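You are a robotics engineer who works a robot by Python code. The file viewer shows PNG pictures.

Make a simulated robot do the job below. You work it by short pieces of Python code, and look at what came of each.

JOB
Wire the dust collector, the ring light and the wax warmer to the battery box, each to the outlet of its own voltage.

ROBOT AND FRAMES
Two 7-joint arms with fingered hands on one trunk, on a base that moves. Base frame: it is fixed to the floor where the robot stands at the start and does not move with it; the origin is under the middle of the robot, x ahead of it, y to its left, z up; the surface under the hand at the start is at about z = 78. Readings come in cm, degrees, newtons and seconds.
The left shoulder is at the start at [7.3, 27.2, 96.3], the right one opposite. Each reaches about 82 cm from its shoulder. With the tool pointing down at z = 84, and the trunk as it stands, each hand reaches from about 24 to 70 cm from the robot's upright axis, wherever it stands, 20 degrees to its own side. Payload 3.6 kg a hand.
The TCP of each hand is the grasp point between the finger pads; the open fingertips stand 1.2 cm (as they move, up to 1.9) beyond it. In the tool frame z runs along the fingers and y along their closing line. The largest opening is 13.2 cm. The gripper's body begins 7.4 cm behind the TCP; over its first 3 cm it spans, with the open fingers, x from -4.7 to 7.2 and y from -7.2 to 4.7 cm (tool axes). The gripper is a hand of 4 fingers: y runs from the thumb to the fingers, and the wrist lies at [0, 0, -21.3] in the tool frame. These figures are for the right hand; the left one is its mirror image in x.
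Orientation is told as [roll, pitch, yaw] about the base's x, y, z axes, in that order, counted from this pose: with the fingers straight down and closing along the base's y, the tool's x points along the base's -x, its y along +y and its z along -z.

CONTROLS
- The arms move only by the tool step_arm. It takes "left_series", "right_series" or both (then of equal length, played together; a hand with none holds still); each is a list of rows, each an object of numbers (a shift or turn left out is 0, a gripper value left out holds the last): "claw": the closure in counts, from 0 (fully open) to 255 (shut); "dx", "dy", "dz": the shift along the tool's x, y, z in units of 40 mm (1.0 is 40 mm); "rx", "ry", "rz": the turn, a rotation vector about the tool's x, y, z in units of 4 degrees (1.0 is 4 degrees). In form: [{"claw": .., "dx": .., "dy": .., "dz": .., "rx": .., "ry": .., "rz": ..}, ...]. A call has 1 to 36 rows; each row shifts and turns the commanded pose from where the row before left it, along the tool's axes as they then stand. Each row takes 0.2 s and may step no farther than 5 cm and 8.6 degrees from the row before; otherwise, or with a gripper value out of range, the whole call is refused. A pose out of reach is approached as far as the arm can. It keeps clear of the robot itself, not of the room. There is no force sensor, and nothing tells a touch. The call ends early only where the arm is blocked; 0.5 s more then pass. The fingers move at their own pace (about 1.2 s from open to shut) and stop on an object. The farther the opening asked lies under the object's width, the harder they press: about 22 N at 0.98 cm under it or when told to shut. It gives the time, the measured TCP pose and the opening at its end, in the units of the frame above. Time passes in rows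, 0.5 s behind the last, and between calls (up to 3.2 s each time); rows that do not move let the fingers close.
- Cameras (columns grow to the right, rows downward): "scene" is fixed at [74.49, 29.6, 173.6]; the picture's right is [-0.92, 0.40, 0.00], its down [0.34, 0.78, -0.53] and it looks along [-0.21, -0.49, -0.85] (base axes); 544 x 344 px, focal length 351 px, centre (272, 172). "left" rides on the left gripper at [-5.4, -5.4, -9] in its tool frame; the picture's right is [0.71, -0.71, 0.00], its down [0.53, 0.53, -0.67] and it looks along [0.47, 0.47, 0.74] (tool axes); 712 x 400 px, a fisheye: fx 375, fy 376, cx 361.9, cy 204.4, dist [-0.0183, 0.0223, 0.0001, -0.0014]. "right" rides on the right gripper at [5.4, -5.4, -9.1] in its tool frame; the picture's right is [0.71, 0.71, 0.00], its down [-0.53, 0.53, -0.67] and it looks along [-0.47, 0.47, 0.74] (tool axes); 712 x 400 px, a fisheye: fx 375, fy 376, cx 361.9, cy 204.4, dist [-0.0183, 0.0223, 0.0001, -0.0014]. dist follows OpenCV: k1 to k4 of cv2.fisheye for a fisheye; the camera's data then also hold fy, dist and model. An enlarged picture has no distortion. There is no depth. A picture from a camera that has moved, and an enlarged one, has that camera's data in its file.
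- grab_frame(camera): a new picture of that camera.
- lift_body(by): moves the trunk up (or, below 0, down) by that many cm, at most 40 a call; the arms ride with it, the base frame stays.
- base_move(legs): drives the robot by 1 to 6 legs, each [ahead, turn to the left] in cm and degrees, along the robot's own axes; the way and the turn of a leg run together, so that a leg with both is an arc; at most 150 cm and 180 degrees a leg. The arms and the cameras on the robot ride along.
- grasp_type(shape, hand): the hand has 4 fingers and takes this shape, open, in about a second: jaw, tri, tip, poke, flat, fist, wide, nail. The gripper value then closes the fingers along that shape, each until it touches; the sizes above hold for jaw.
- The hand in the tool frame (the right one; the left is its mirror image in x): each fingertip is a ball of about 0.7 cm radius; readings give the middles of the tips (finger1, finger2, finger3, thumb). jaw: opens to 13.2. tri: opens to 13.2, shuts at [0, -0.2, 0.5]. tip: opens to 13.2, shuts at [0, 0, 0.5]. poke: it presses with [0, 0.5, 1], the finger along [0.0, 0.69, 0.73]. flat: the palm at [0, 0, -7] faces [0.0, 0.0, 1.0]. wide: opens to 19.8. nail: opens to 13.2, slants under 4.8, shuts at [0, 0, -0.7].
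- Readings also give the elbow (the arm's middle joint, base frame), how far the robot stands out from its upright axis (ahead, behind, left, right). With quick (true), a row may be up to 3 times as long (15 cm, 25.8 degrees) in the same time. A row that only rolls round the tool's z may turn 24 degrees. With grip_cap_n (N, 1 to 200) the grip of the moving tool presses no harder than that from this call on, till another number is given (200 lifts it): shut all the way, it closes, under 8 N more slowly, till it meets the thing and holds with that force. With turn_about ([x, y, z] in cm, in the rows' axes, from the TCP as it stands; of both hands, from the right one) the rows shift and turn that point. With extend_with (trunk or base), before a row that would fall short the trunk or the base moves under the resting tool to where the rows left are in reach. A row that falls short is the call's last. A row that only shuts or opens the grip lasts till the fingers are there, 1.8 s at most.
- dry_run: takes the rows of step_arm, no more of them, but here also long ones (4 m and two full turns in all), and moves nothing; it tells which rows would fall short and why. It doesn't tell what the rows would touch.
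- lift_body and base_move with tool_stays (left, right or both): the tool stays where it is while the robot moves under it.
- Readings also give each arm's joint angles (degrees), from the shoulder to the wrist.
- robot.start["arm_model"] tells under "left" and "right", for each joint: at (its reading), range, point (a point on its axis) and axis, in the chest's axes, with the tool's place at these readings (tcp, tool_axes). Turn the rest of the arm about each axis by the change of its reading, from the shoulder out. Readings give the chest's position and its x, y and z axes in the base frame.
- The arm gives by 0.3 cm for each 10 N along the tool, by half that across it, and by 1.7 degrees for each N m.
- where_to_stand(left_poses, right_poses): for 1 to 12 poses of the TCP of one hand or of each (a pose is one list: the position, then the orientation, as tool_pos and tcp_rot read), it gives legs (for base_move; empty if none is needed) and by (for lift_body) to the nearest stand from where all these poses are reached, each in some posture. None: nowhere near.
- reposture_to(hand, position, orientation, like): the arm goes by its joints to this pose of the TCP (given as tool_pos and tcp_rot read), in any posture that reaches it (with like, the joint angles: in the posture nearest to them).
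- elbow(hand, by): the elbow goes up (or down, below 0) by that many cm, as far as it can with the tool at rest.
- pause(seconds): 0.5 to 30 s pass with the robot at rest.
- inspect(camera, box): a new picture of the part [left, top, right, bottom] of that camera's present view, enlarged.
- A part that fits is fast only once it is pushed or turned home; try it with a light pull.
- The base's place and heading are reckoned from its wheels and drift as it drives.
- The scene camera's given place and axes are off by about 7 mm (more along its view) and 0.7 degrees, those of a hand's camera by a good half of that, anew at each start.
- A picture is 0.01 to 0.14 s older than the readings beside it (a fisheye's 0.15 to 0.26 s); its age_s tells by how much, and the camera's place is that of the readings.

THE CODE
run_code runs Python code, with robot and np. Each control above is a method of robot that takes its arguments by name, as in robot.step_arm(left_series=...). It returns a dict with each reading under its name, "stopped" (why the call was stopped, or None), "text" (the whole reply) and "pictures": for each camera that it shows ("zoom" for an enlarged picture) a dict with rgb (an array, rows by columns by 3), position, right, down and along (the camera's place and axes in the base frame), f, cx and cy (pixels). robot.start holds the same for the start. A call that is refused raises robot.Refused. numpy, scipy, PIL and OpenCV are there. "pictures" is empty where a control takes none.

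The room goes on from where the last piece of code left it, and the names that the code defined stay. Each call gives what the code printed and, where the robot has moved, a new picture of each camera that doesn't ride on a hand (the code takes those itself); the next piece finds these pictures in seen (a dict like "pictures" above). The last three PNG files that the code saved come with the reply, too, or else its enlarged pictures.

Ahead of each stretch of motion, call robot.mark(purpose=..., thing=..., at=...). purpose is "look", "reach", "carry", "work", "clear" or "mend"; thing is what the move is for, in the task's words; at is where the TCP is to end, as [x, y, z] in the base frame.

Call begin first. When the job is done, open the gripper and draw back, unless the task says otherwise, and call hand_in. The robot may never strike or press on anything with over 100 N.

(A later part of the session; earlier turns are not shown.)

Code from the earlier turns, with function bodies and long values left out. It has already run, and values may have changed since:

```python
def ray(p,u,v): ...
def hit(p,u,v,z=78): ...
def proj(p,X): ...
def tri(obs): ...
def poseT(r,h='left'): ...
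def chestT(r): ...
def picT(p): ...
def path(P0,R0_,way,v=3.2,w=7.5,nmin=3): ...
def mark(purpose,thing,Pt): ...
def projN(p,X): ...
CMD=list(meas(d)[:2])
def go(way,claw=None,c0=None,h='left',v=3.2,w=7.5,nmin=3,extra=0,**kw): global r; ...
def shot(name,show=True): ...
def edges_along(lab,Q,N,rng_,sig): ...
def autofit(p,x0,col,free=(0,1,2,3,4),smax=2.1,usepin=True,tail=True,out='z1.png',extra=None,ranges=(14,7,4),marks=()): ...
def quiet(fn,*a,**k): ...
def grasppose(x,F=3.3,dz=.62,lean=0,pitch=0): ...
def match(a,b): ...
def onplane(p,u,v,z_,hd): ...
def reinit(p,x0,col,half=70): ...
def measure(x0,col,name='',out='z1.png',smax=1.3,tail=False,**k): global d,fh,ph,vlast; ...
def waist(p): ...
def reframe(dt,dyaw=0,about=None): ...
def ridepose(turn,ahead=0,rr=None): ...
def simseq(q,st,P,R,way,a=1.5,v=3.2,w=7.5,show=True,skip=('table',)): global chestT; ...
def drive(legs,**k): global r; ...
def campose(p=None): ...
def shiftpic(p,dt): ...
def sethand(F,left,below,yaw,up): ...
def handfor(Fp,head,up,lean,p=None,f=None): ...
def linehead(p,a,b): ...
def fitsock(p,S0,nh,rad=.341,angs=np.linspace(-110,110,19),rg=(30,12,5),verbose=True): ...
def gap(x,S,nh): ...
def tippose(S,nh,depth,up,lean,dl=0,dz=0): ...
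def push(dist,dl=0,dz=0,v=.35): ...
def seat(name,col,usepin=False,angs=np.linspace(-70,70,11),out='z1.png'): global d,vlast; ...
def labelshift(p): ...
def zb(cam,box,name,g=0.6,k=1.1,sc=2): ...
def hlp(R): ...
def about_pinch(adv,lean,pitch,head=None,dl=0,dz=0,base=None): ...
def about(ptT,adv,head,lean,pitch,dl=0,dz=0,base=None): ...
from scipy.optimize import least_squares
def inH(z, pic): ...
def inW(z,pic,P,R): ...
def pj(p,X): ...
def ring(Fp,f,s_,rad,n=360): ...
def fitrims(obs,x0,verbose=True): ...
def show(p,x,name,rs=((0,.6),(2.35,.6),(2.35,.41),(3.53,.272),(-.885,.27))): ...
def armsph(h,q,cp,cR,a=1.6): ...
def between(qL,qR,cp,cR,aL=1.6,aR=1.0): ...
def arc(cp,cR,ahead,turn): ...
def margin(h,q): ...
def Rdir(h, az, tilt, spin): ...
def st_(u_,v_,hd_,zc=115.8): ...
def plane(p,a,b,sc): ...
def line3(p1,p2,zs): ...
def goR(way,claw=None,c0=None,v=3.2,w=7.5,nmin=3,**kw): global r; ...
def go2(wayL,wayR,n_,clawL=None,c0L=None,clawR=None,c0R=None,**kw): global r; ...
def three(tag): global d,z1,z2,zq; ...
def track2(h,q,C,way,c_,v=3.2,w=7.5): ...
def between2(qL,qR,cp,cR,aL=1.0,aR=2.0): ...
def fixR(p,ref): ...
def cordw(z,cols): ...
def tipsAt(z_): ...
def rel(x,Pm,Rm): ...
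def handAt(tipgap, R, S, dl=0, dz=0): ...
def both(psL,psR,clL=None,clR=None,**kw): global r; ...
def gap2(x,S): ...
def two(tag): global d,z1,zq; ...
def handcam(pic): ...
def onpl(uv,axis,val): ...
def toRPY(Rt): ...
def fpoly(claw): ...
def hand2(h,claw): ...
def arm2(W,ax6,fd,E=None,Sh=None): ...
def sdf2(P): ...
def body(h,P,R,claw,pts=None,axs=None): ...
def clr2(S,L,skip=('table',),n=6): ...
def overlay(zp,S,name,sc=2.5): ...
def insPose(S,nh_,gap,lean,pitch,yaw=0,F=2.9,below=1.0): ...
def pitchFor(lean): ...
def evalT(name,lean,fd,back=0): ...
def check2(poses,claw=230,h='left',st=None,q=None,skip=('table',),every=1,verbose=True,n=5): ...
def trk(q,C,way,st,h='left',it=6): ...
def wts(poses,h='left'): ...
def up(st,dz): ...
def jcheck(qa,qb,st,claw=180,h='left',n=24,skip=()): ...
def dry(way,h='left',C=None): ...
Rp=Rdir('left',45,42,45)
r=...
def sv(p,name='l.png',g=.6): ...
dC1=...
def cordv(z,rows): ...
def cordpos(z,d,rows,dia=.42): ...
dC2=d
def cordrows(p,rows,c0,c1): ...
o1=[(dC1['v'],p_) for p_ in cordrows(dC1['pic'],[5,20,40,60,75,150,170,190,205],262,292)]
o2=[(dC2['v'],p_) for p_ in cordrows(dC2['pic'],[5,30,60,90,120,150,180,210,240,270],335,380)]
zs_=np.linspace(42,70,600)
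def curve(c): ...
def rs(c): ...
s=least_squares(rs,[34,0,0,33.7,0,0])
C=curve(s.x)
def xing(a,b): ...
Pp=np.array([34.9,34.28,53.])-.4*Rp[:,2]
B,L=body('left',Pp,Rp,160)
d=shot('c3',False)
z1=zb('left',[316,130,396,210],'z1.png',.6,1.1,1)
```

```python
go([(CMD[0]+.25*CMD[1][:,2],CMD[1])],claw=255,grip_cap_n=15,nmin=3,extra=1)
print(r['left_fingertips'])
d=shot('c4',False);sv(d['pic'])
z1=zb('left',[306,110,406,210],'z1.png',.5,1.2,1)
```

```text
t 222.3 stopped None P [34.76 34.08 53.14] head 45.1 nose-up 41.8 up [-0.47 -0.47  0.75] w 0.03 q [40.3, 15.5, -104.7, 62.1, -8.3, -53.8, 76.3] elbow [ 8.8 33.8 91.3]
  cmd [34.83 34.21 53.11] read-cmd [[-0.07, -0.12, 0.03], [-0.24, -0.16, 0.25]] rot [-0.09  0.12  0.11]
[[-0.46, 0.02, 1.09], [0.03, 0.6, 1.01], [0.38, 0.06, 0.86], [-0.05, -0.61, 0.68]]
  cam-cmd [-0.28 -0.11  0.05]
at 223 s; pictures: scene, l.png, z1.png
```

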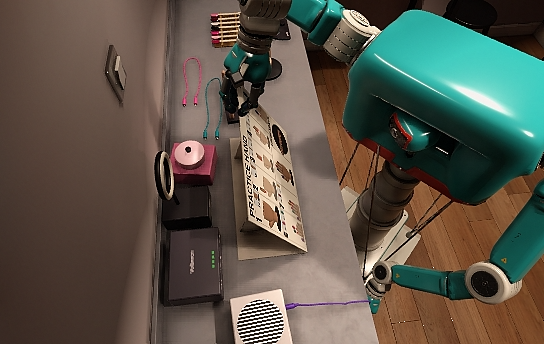

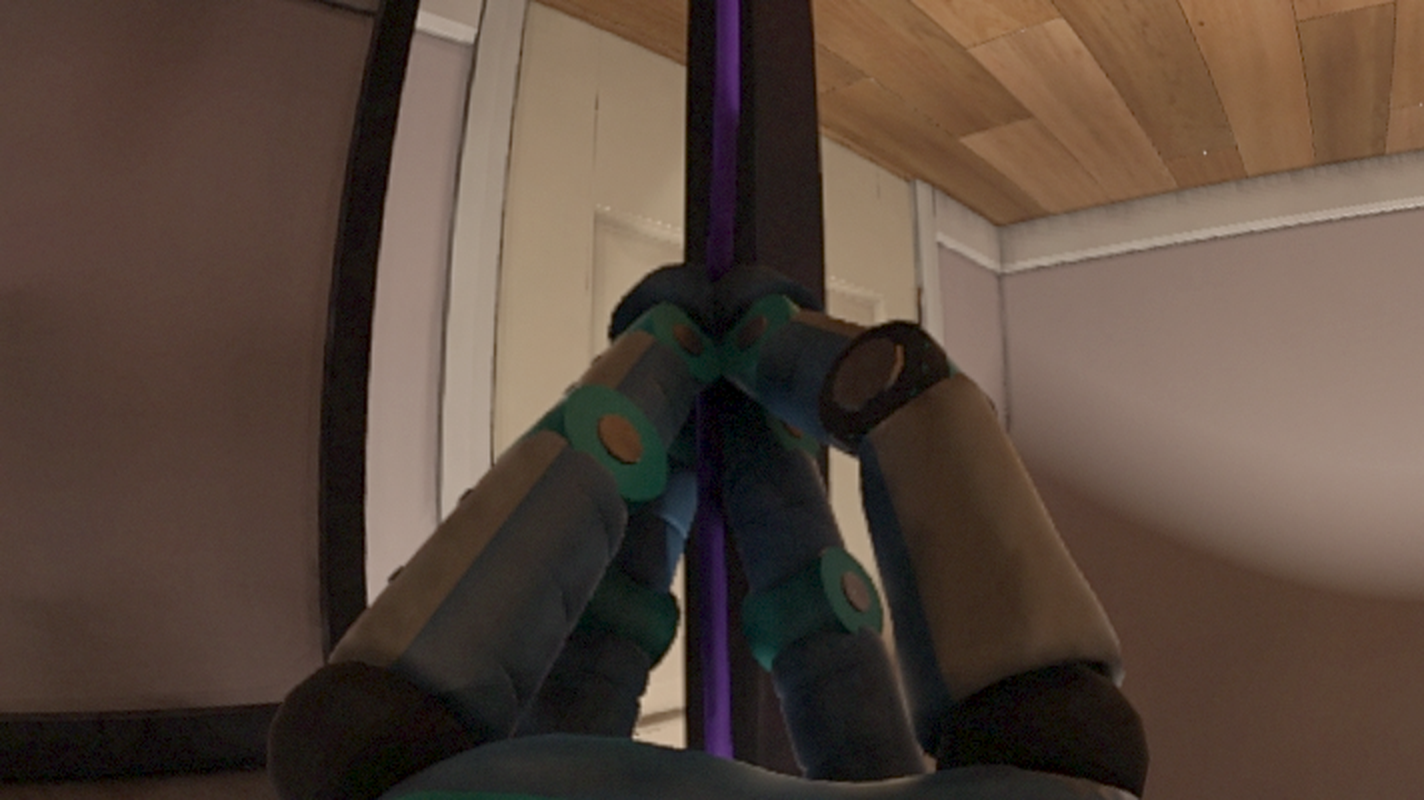

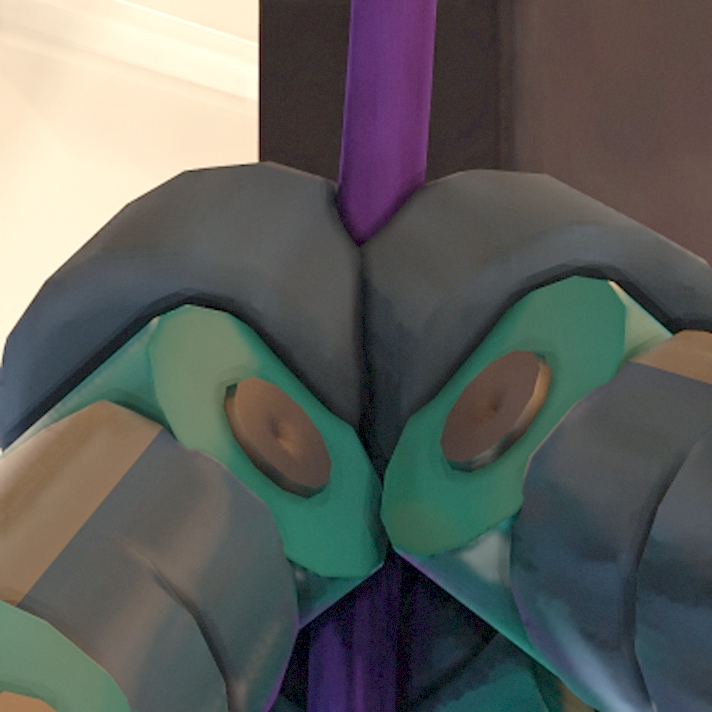

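```python
mark('carry','purple cord',[41.5,28,110])
way=[((30.3,32.5,62),Rdir('left',45,38,45))]
qs,w,em,mg=check2(path(*CMD,way,2.2),255,skip=())
go(way,v=2.2);print(r['left_fingertips'])
d=shot('c5',False);sv(d['pic'])
z1=zb('scene',[335,270,415,340],'z1.png',.6,1.1,2)
```

```text
rows 7 ikerr 0.0 margin 39 q [  46.   31. -104.   96.   -1.  -70.   71.] j4 min/max 64.0 96.0 elbow [ 5. 41. 96.] [(5.63, ('table', 'palm'), 6), (6.49, ('table', 'fing'), 6), (7.81, ('table', 'knuck'), 6), (9.06, ('table', 'wrist'), 4), (12.66, ('table', 'fore'), 4)]
t 224.2 stopped None P [30.29 32.58 61.95] head 45.0 nose-up 38.0 up [-0.43 -0.44  0.79] w 0.03 q [46.9, 30.5, -105.5, 97.0, -1.0, -70.5, 72.3] elbow [ 5.9 40.9 96.2]
  cmd [30.3 32.5 62. ] read-cmd [[-0.01, 0.08, -0.05], [-0.18, -0.17, 0.2]] rot [0.1  0.05 0.01]
[[-0.46, 0.02, 1.09], [0.03, 0.6, 1.01], [0.38, 0.06, 0.86], [-0.05, -0.61, 0.68]]
  cam-cmd [-0.11  0.08  0.08]
at 224 s; pictures: scene, l.png, z1.png
```

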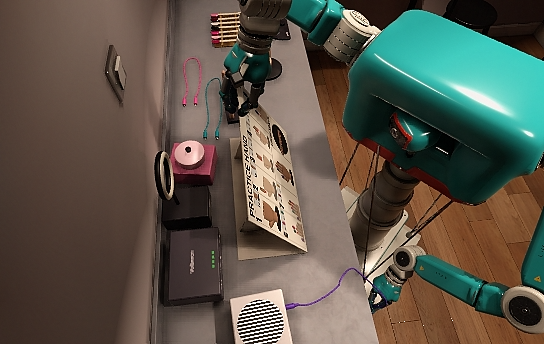

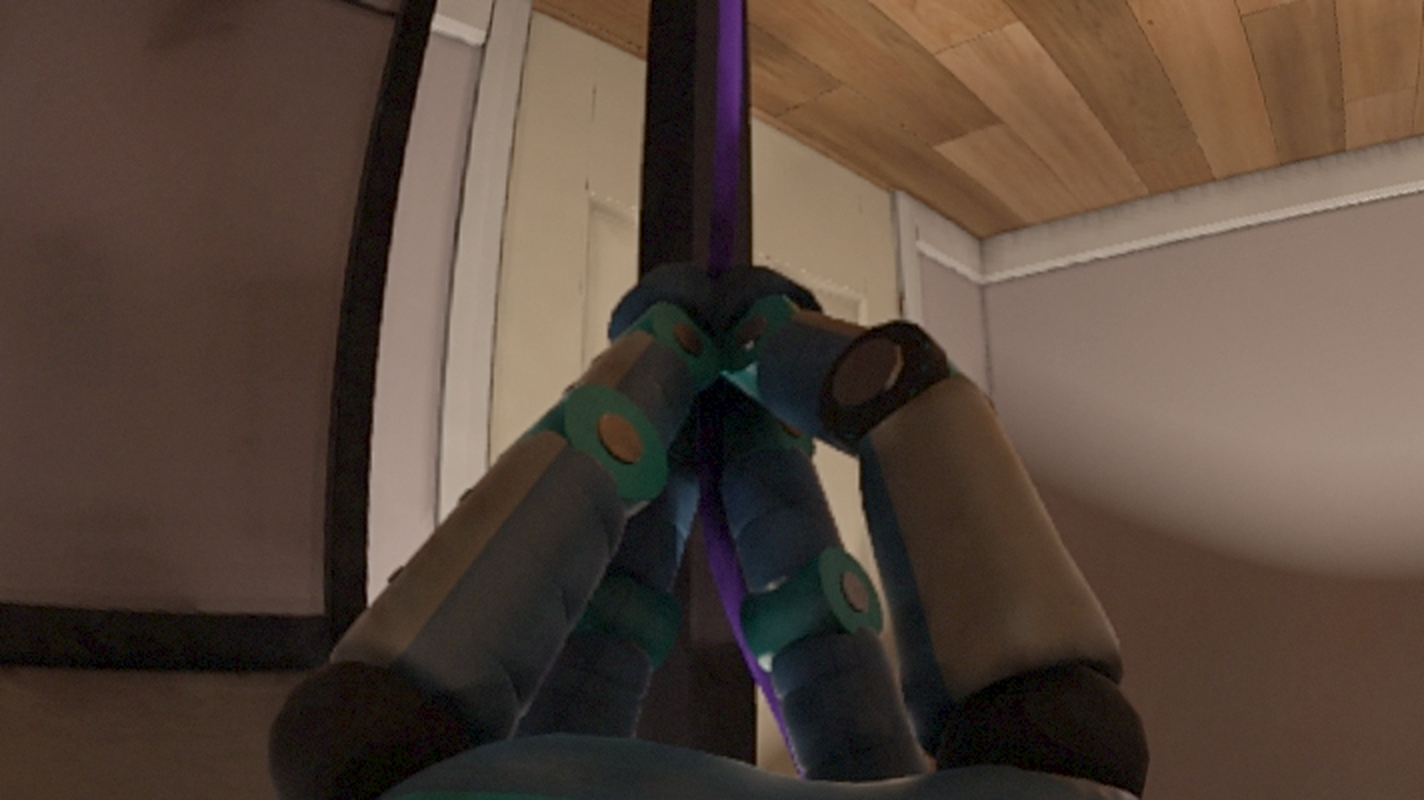

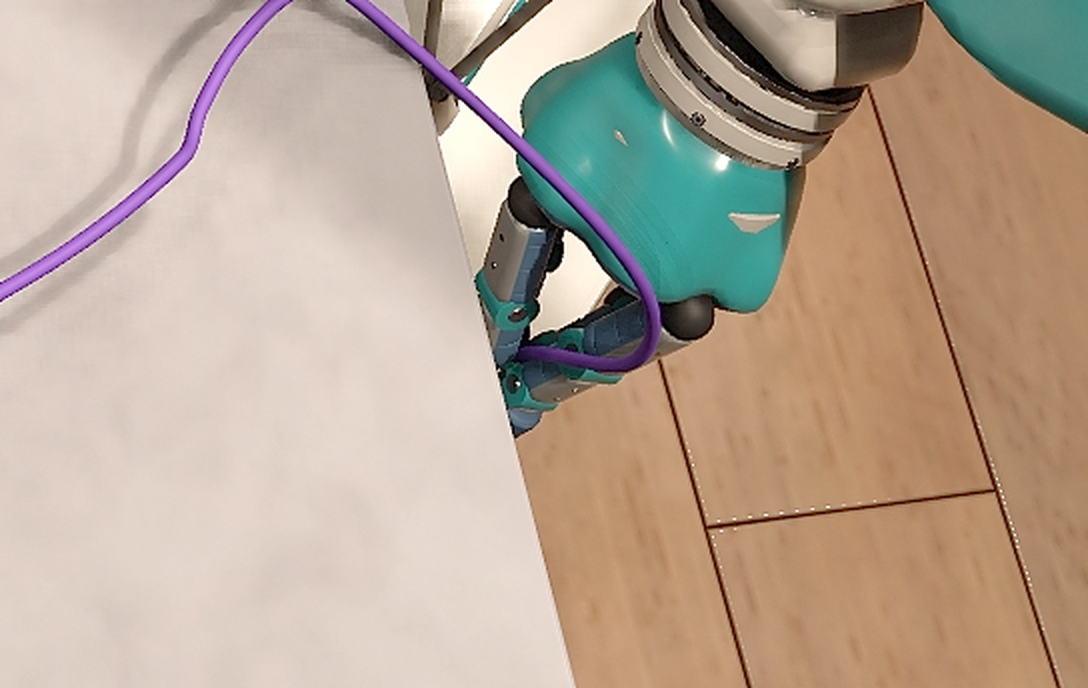

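```python
way=[((30,35,78),Rdir('left',40,24,40)),((31.5,35,92),Rdir('left',30,14,30))]
qs,w,em,mg=check2(path(*CMD,way,2.8),255,skip=());print(qs[::3].round(0))
if em<.2 and mg>8 and w[0][0]>1.2:
    go(way,v=2.8);print(r['left_fingertips'],'reach' in r['text'])
    d=shot('c6',False);sv(d['pic'])
    z1=zb('scene',[280,220,460,344],'z1.png',.6,1.1,2)
```

```text
rows 13 ikerr 0.0 margin 16 q [ 89.  58. -91. 126.  74. -68.  32.] j4 min/max 99.0 128.0 elbow [  5.  49. 122.] [(2.56, ('table', 'fing'), 4), (2.58, ('table', 'knuck'), 5), (4.4, ('table', 'palm'), 3), (9.73, ('table', 'wrist'), 0), (12.13, ('table', 'cam'), 3)]
[[  48.   32. -105.   99.    1.  -70.   71.]
 [  58.   41. -102.  114.   16.  -70.   64.]
 [  69.   50.  -99.  124.   36.  -69.   55.]
 [  81.   55.  -94.  128.   58.  -68.   43.]
 [  89.   58.  -91.  126.   74.  -68.   32.]]
t 227.3 stopped None P [31.76 34.9  91.87] head 29.7 nose-up 13.9 up [-0.21 -0.12  0.97] w 0.03 q [88.5, 57.7, -89.8, 126.6, 73.9, -69.1, 31.8] elbow [  4.8  48.9 121.4]
  cmd [31.5 35.  92. ] read-cmd [[0.26, -0.1, -0.13], [0.02, -0.11, 0.16]] rot [ 0.05  0.13 -0.2 ]
[[-0.46, 0.02, 1.09], [0.03, 0.6, 1.01], [0.38, 0.06, 0.86], [-0.05, -0.61, 0.68]] False
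  cam-cmd [ 0.14  0.01 -0.  ]
at 227 s; pictures: scene, l.png, z1.png
```

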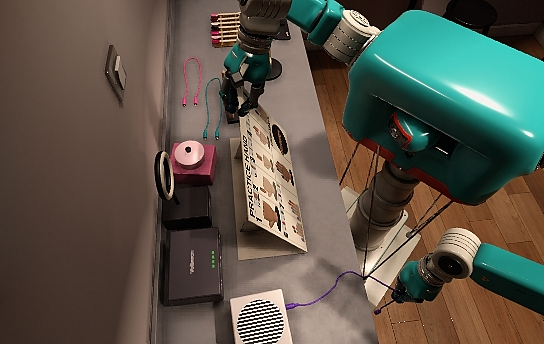

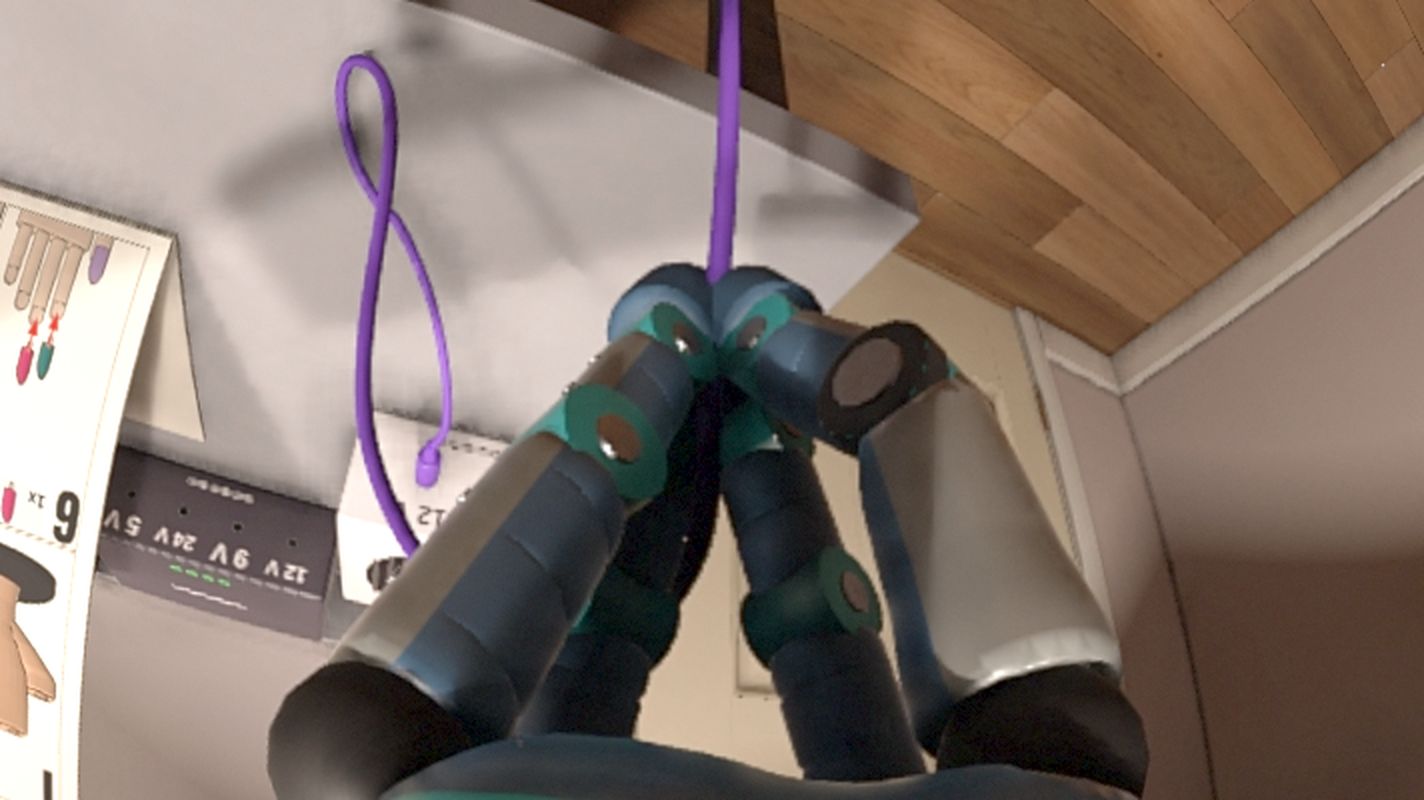

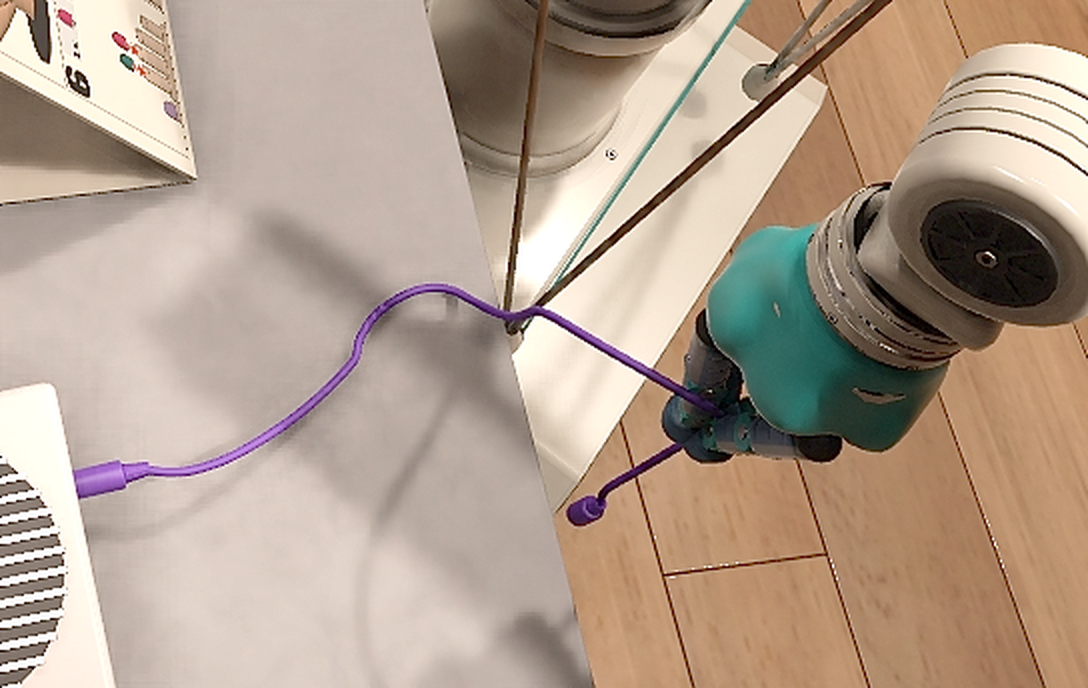

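```python
z2=zb('scene',[355,285,405,325],'z1.png',.6,1.1,2);pz=picT(z2)
print(z2['f'])
ps=picT(z1)
for zz in(66,70,74,78,82): print(zz,hit(ps,587/2,512/2,zz).round(1), 'dia px',round(1.2*z2['f']*2/np.linalg.norm(hit(ps,587/2,512/2,zz)-ps['position']),1))
print('tips',proj(ps,CMD[0]+CMD[1][:,2]*1.)*2)
pr=robot.grab_frame(camera='right')['pictures']['right'];sv(pr,'r.png')
```

```text
3020.1
66 [29.2 34.5 66. ] dia px 63.4
70 [30.4 35.1 70. ] dia px 65.8
74 [31.6 35.7 74. ] dia px 68.4
78 [32.8 36.3 78. ] dia px 71.3
82 [34.  36.9 82. ] dia px 74.3
tips [685.5 418.2]
at 227 s; pictures: z1.png, r.png
```

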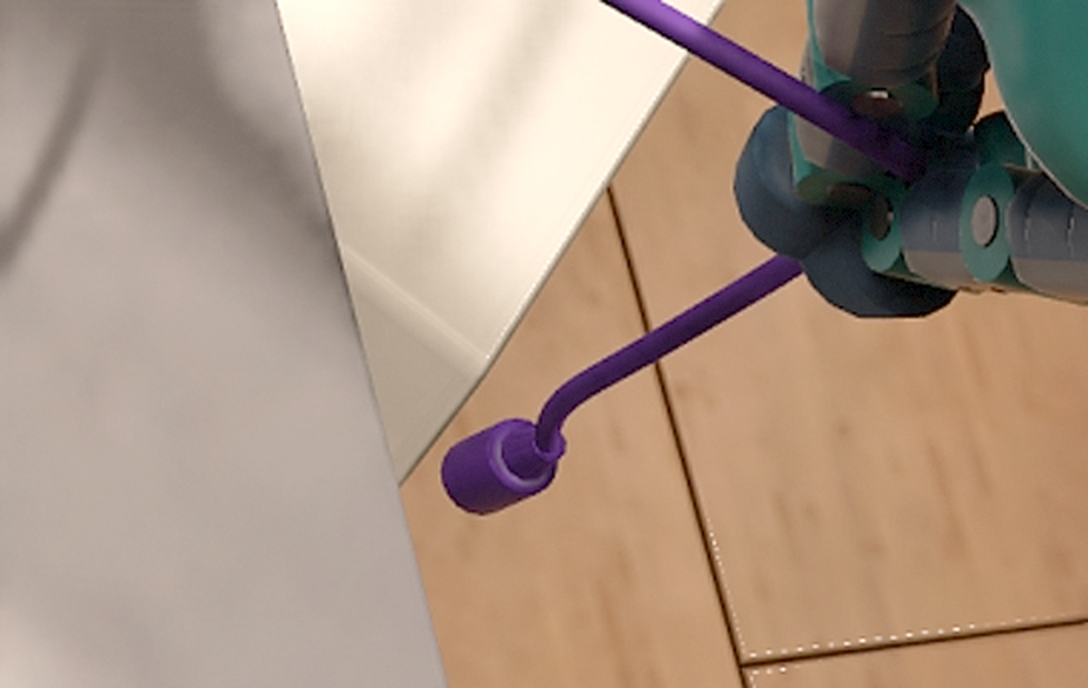

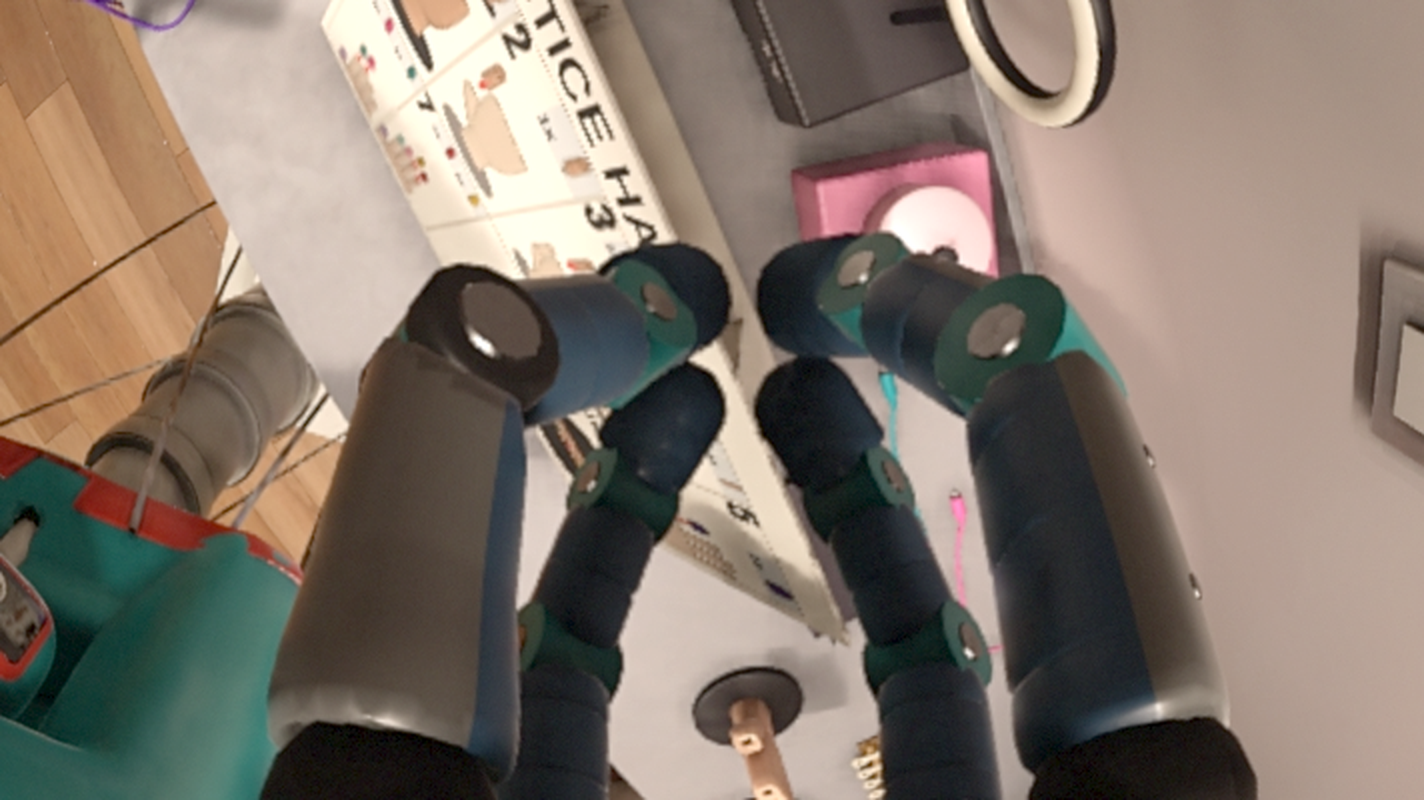

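```python
z3=zb('right',[20,0,100,40],'z2.png',.6,1.1,1.5);print(z3['rgb'].shape)
p3=fixR(z3,pr)
for zz in(72,75,78,81):
    X=hit(ps,587/2,512/2,zz);print(zz,proj(p3,X)*1.5)
```

```text
(712, 712, 3)
72 [448.42 272.1 ]
75 [335.06 177.35]
78 [203.02  66.98]
81 [ 47.27 -63.21]
at 227 s; pictures: z2.png
```

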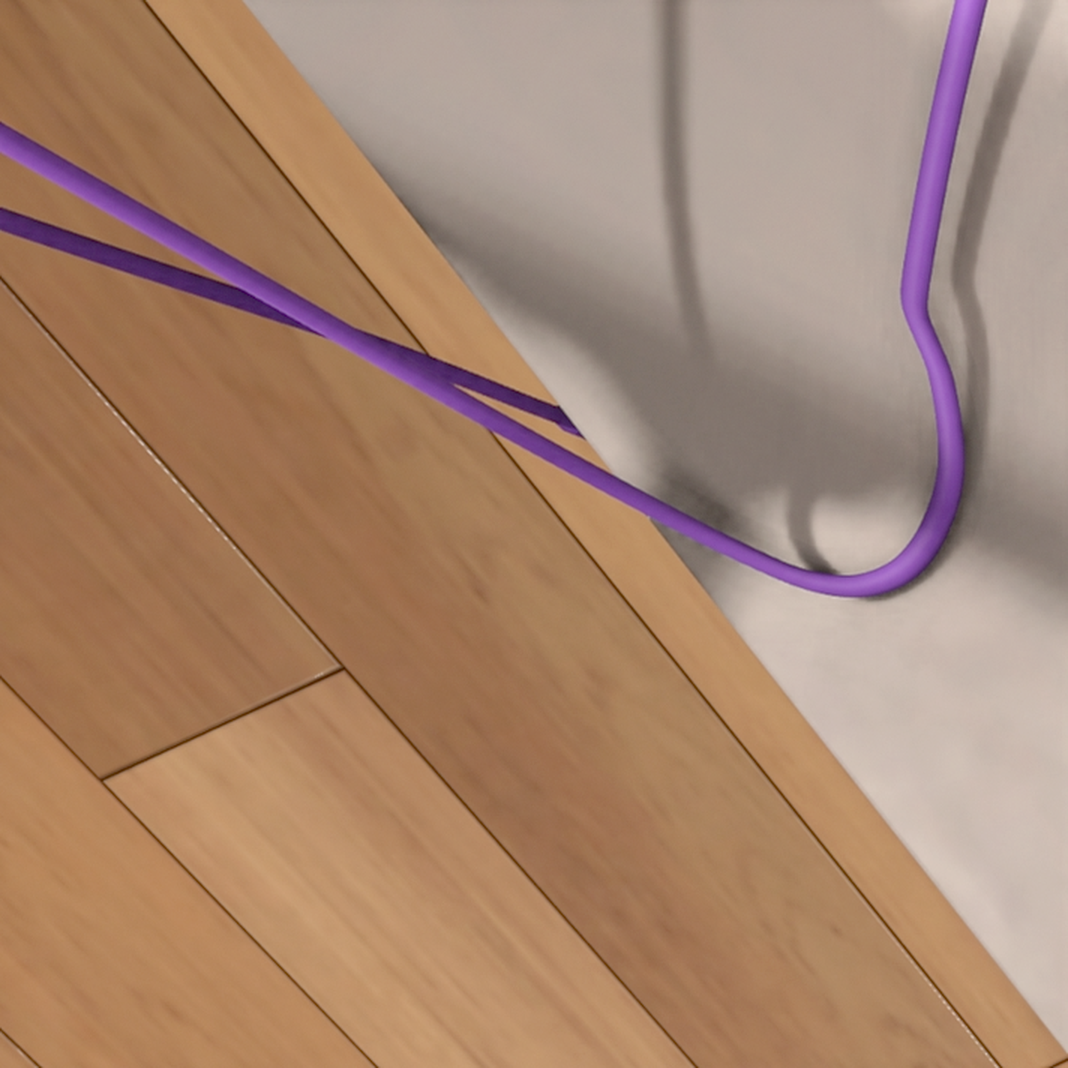

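```python
print(tri([(pz,548/2,447/2),(p3,563/1.5,418/1.5)]))
for zz in(62,64,66,68,70,72): X=hit(pz,548/2,447/2,zz);print(zz,X.round(1),proj(p3,X)*1.5)
im=z2['rgb'].astype(float);m=(im[:,:,2]-im[:,:,1])>8
ys,xs=np.nonzero(m[200:265,215:285]);xs=xs+215;ys=ys+200
ax=np.array([548-475,447-480.]);ax/=np.linalg.norm(ax);nn=np.array([-ax[1],ax[0]]);sel=((xs-238)*ax[0]+(ys-240)*ax[1]<14)
w=(xs[sel]*nn[0]+ys[sel]*nn[1]);print('width px',np.percentile(w,99.5)-np.percentile(w,.5)+1,'dist',1.2*z2['f']/(np.percentile(w,99.5)-np.percentile(w,.5)+1))
print(pz['position'])
```

```text
(array([28.81, 34.49, 67.67]), [0.08, 0.08])
62 [27.1 33.7 62. ] [713.92 533.44]
64 [27.7 34.  64. ] [665.84 494.08]
66 [28.4 34.3 66. ] [613.8  451.48]
68 [29.  34.6 68. ] [557.28 405.22]
70 [29.6 34.9 70. ] [495.68 354.79]
72 [30.2 35.2 72. ] [428.28 299.61]
width px 37.37388513892512 dist 96.96931390805442
[ 61.91  50.63 174.4 ]
at 227 s; pictures: none, as the robot has not moved
```

```python
c0=chestT(r)[0].copy()
r=robot.lift_body(by=17);print(r['stopped'],chestT(r)[0]-c0,r['trunk travel left (down, up)'],r['left_joint angles'],r['left_fingertips'])
CMD[:]=campose();print(CMD[0],hlp(CMD[1]));CMDR=list(poseT(r,'right'));print(CMDR[0])
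pr=robot.grab_frame(camera='right')['pictures']['right'];sv(pr,'r.png')
z1=zb('scene',[280,220,480,344],'z1.png',.6,1.1,2)
```

```text
None [-0.3  -0.25 16.8 ] [-59.5, 8.1] [70.8, 54.7, -70.6, 125.3, 70.0, -82.9, 26.1] [[-0.6, -0.02, 0.98], [0.03, 0.6, 1.01], [0.38, 0.06, 0.86], [-0.05, -0.61, 0.68]]
[ 31.73  34.95 109.01] [ 29.79   0.   -13.95]
[ 64.12   1.97 138.85]
at 230 s; pictures: scene, r.png, z1.png
```

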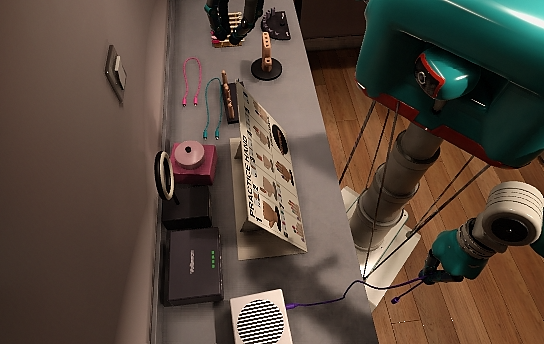

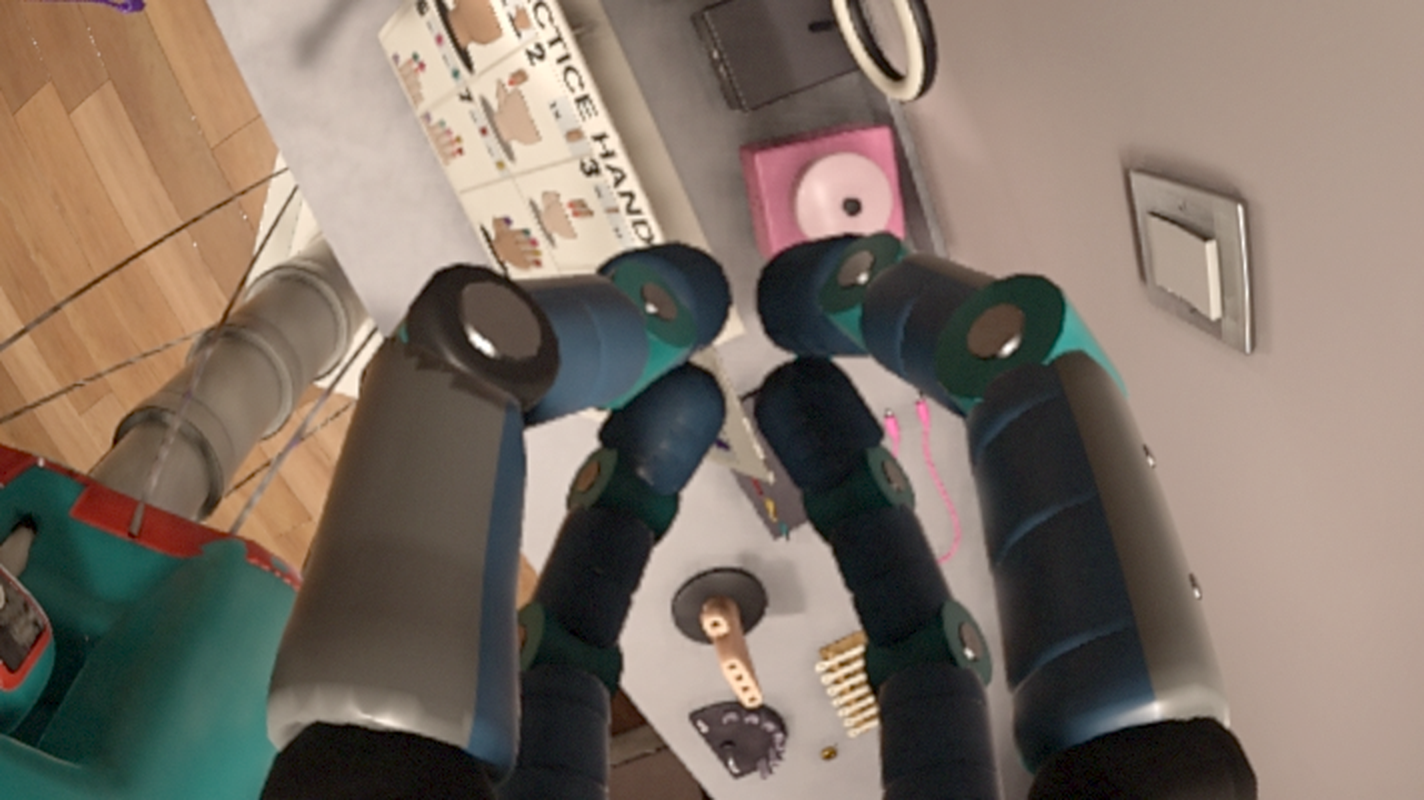

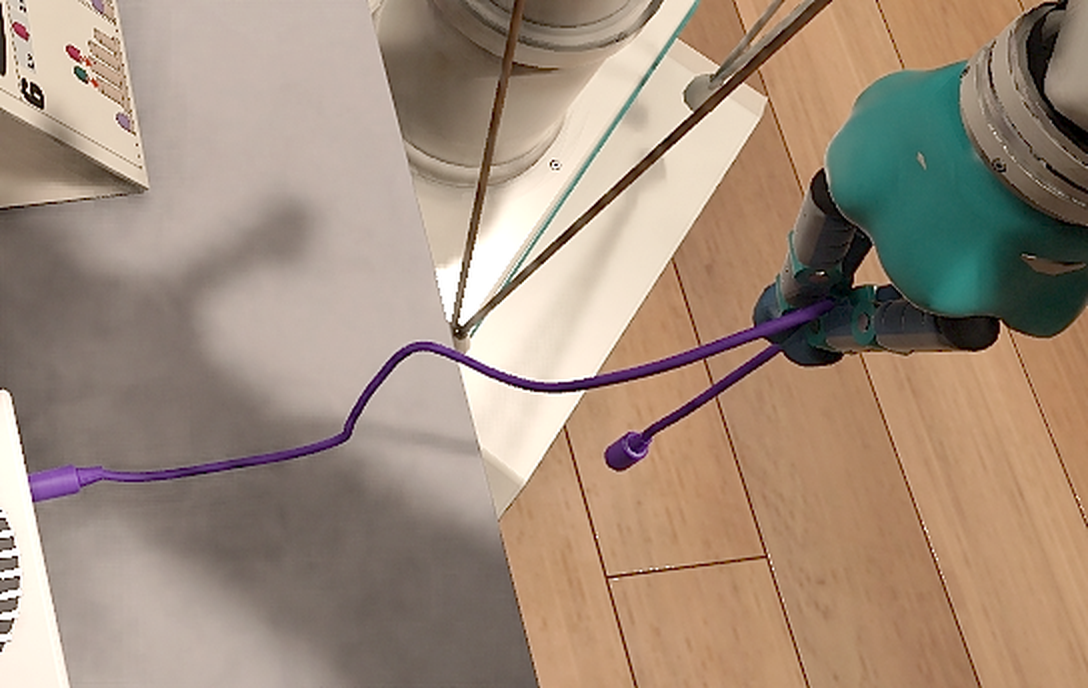

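```python
z3=zb('right',[25,0,85,20],'z2.png',.6,1.1,1.5);p3=fixR(z3,pr)
z2=zb('scene',[375,280,425,320],'z1.png',.6,1.1,2);pz=picT(z2)
print(proj(p3,[29,34.5,84.7])*1.5)
```

```text
[649.38 501.99]
at 230 s; pictures: z2.png, z1.png
```

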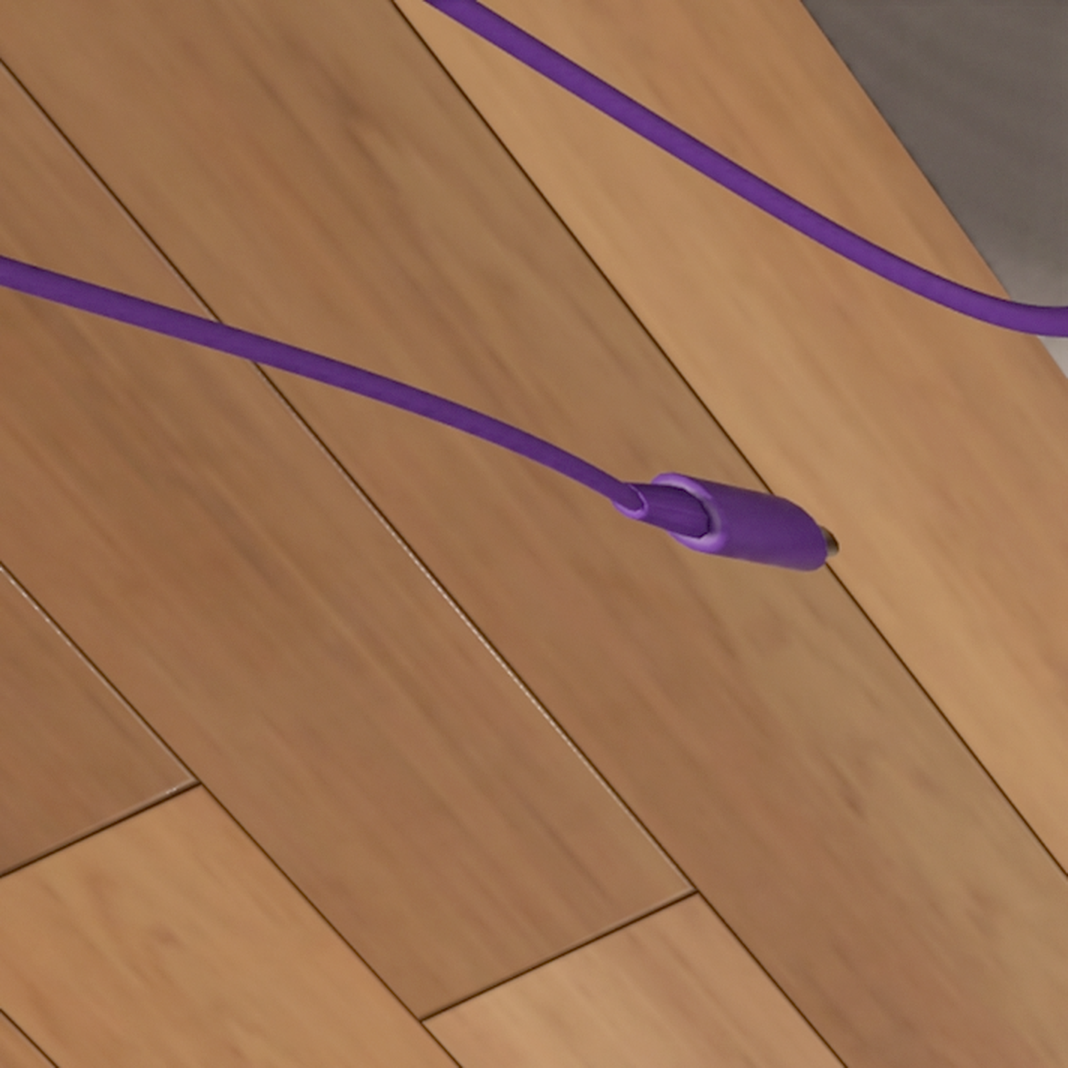

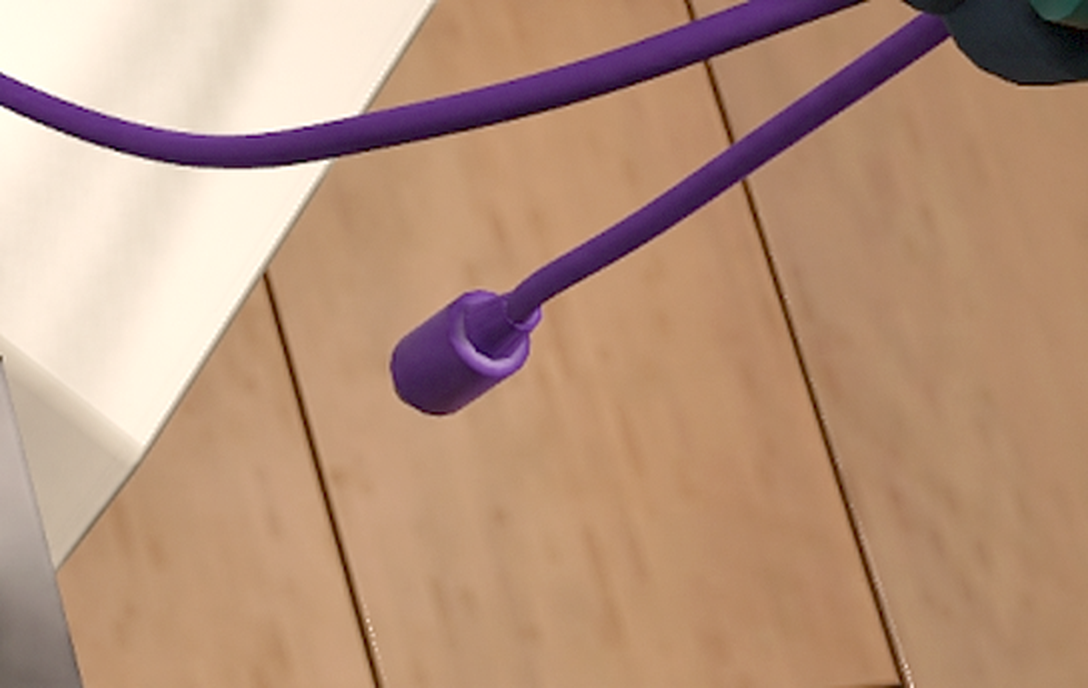

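```python
way=[((35.5,25,109.3),Rdir('left',20,14,20)),((45.5,18,109),Rdir('left',5,14,10))]
qs,w,em,mg=check2(path(*CMD,way,1.6),255,skip=());print(qs[::4].round(0))
lay=[((45.5,12,106),Rdir('left',-10,14,10)),((45.3,5,99.5),Rdir('left',-35,18,10)),((45,-1,91),Rdir('left',-55,24,10)),((45,-4,85),Rdir('left',-60,25,10))]
qs2,w2,_,_=check2(path(*way[-1],lay,1.8),255,q=qs[-1],skip=());print(qs2[::4].round(0))
o=dry(way+lay)
if 'every row' in o['text']:
    mark('carry','purple cord',way[-1][0])
    go(way,v=1.6);print(r['left_fingertips'])
    z1=zb('scene',[260,190,460,344],'z1.png',.6,1.1,2)
    pr=robot.grab_frame(camera='right')['pictures']['right'];z3=zb('right',[60,0,220,110],'z2.png',.6,1.1,1.5)
```

```text
rows 17 ikerr 0.01 margin 17 q [ 82.  19. -74. 101.  70. -83.  19.] j4 min/max 101.0 127.0 elbow [ 21.  39. 130.] []
[[ 71.  54. -71. 125.  70. -83.  27.]
 [ 74.  45. -72. 127.  69. -86.  31.]
 [ 77.  35. -73. 122.  69. -87.  31.]
 [ 79.  26. -74. 113.  69. -86.  26.]
 [ 82.  19. -74. 101.  70. -83.  19.]]
rows 21 ikerr 0.0 margin 11 q [ 54. -12. -91.  65.  59. -50.  13.] j4 min/max 65.0 101.0 elbow [ 21.  23. 114.] [(4.63, ('table', 'fing'), 20), (5.08, ('poster', 'fing'), 20), (5.11, ('poster', 'knuck'), 20), (5.43, ('table', 'knuck'), 20), (5.79, ('plate', 'fing'), 20)]
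[[ 81.  18. -74. 101.  70. -83.  20.]
 [ 79.  10. -76.  99.  67. -80.  24.]
 [ 73.   4. -80.  95.  62. -74.  26.]
 [ 66.  -1. -84.  89.  58. -65.  25.]
 [ 59.  -6. -88.  78.  57. -56.  19.]
 [ 54. -12. -91.  65.  59. -50.  13.]]
left hand would fall short: row 6 (row 6: the arm would meet the robot's body; short by 3.4 cm and 1.0 degrees; the last pose is in reach with the trunk moved by -10.0 cm; with extend_with the robot looks for a place from which the rows are in reach)
left fingertips at the last pose, as now bent (base frame): [[41.7, -18.2, 83.4], [42.5, -18.3, 83.5], [42.5, -17.6, 83.3], [41.8, -17.3, 83.3]]
at 230 s; pictures: scene
```

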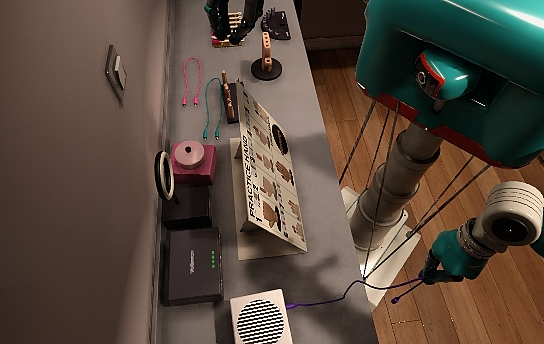

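```python
mark('carry','purple cord',way[-1][0])
go(way,v=1.6);print(r['left_fingertips'],'reach' in r['text'])
z1=zb('scene',[240,170,440,344],'z1.png',.6,1.1,2.5)
pr=robot.grab_frame(camera='right')['pictures']['right'];z3=zb('right',[90,0,220,110],'z2.png',.6,1.1,1.5);p3=fixR(z3,pr)
```

```text
t 234.1 stopped None P [ 45.43  18.15 108.93] head 10.1 nose-up 13.8 up [-0.24 -0.02  0.97] w 0.03 q [81.1, 18.6, -73.1, 101.6, 70.0, -83.8, 19.1] elbow [ 20.7  39.  129.9]
  cmd [ 45.5  18.  109. ] read-cmd [[-0.07, 0.15, -0.07], [-0.13, 0.06, 0.09]] rot [-0.03  0.17  0.03]
[[-0.6, -0.02, 0.98], [0.03, 0.6, 1.01], [0.38, 0.06, 0.86], [0.09, -0.63, 0.76]] False
at 237 s; pictures: scene, z1.png, z2.png
```

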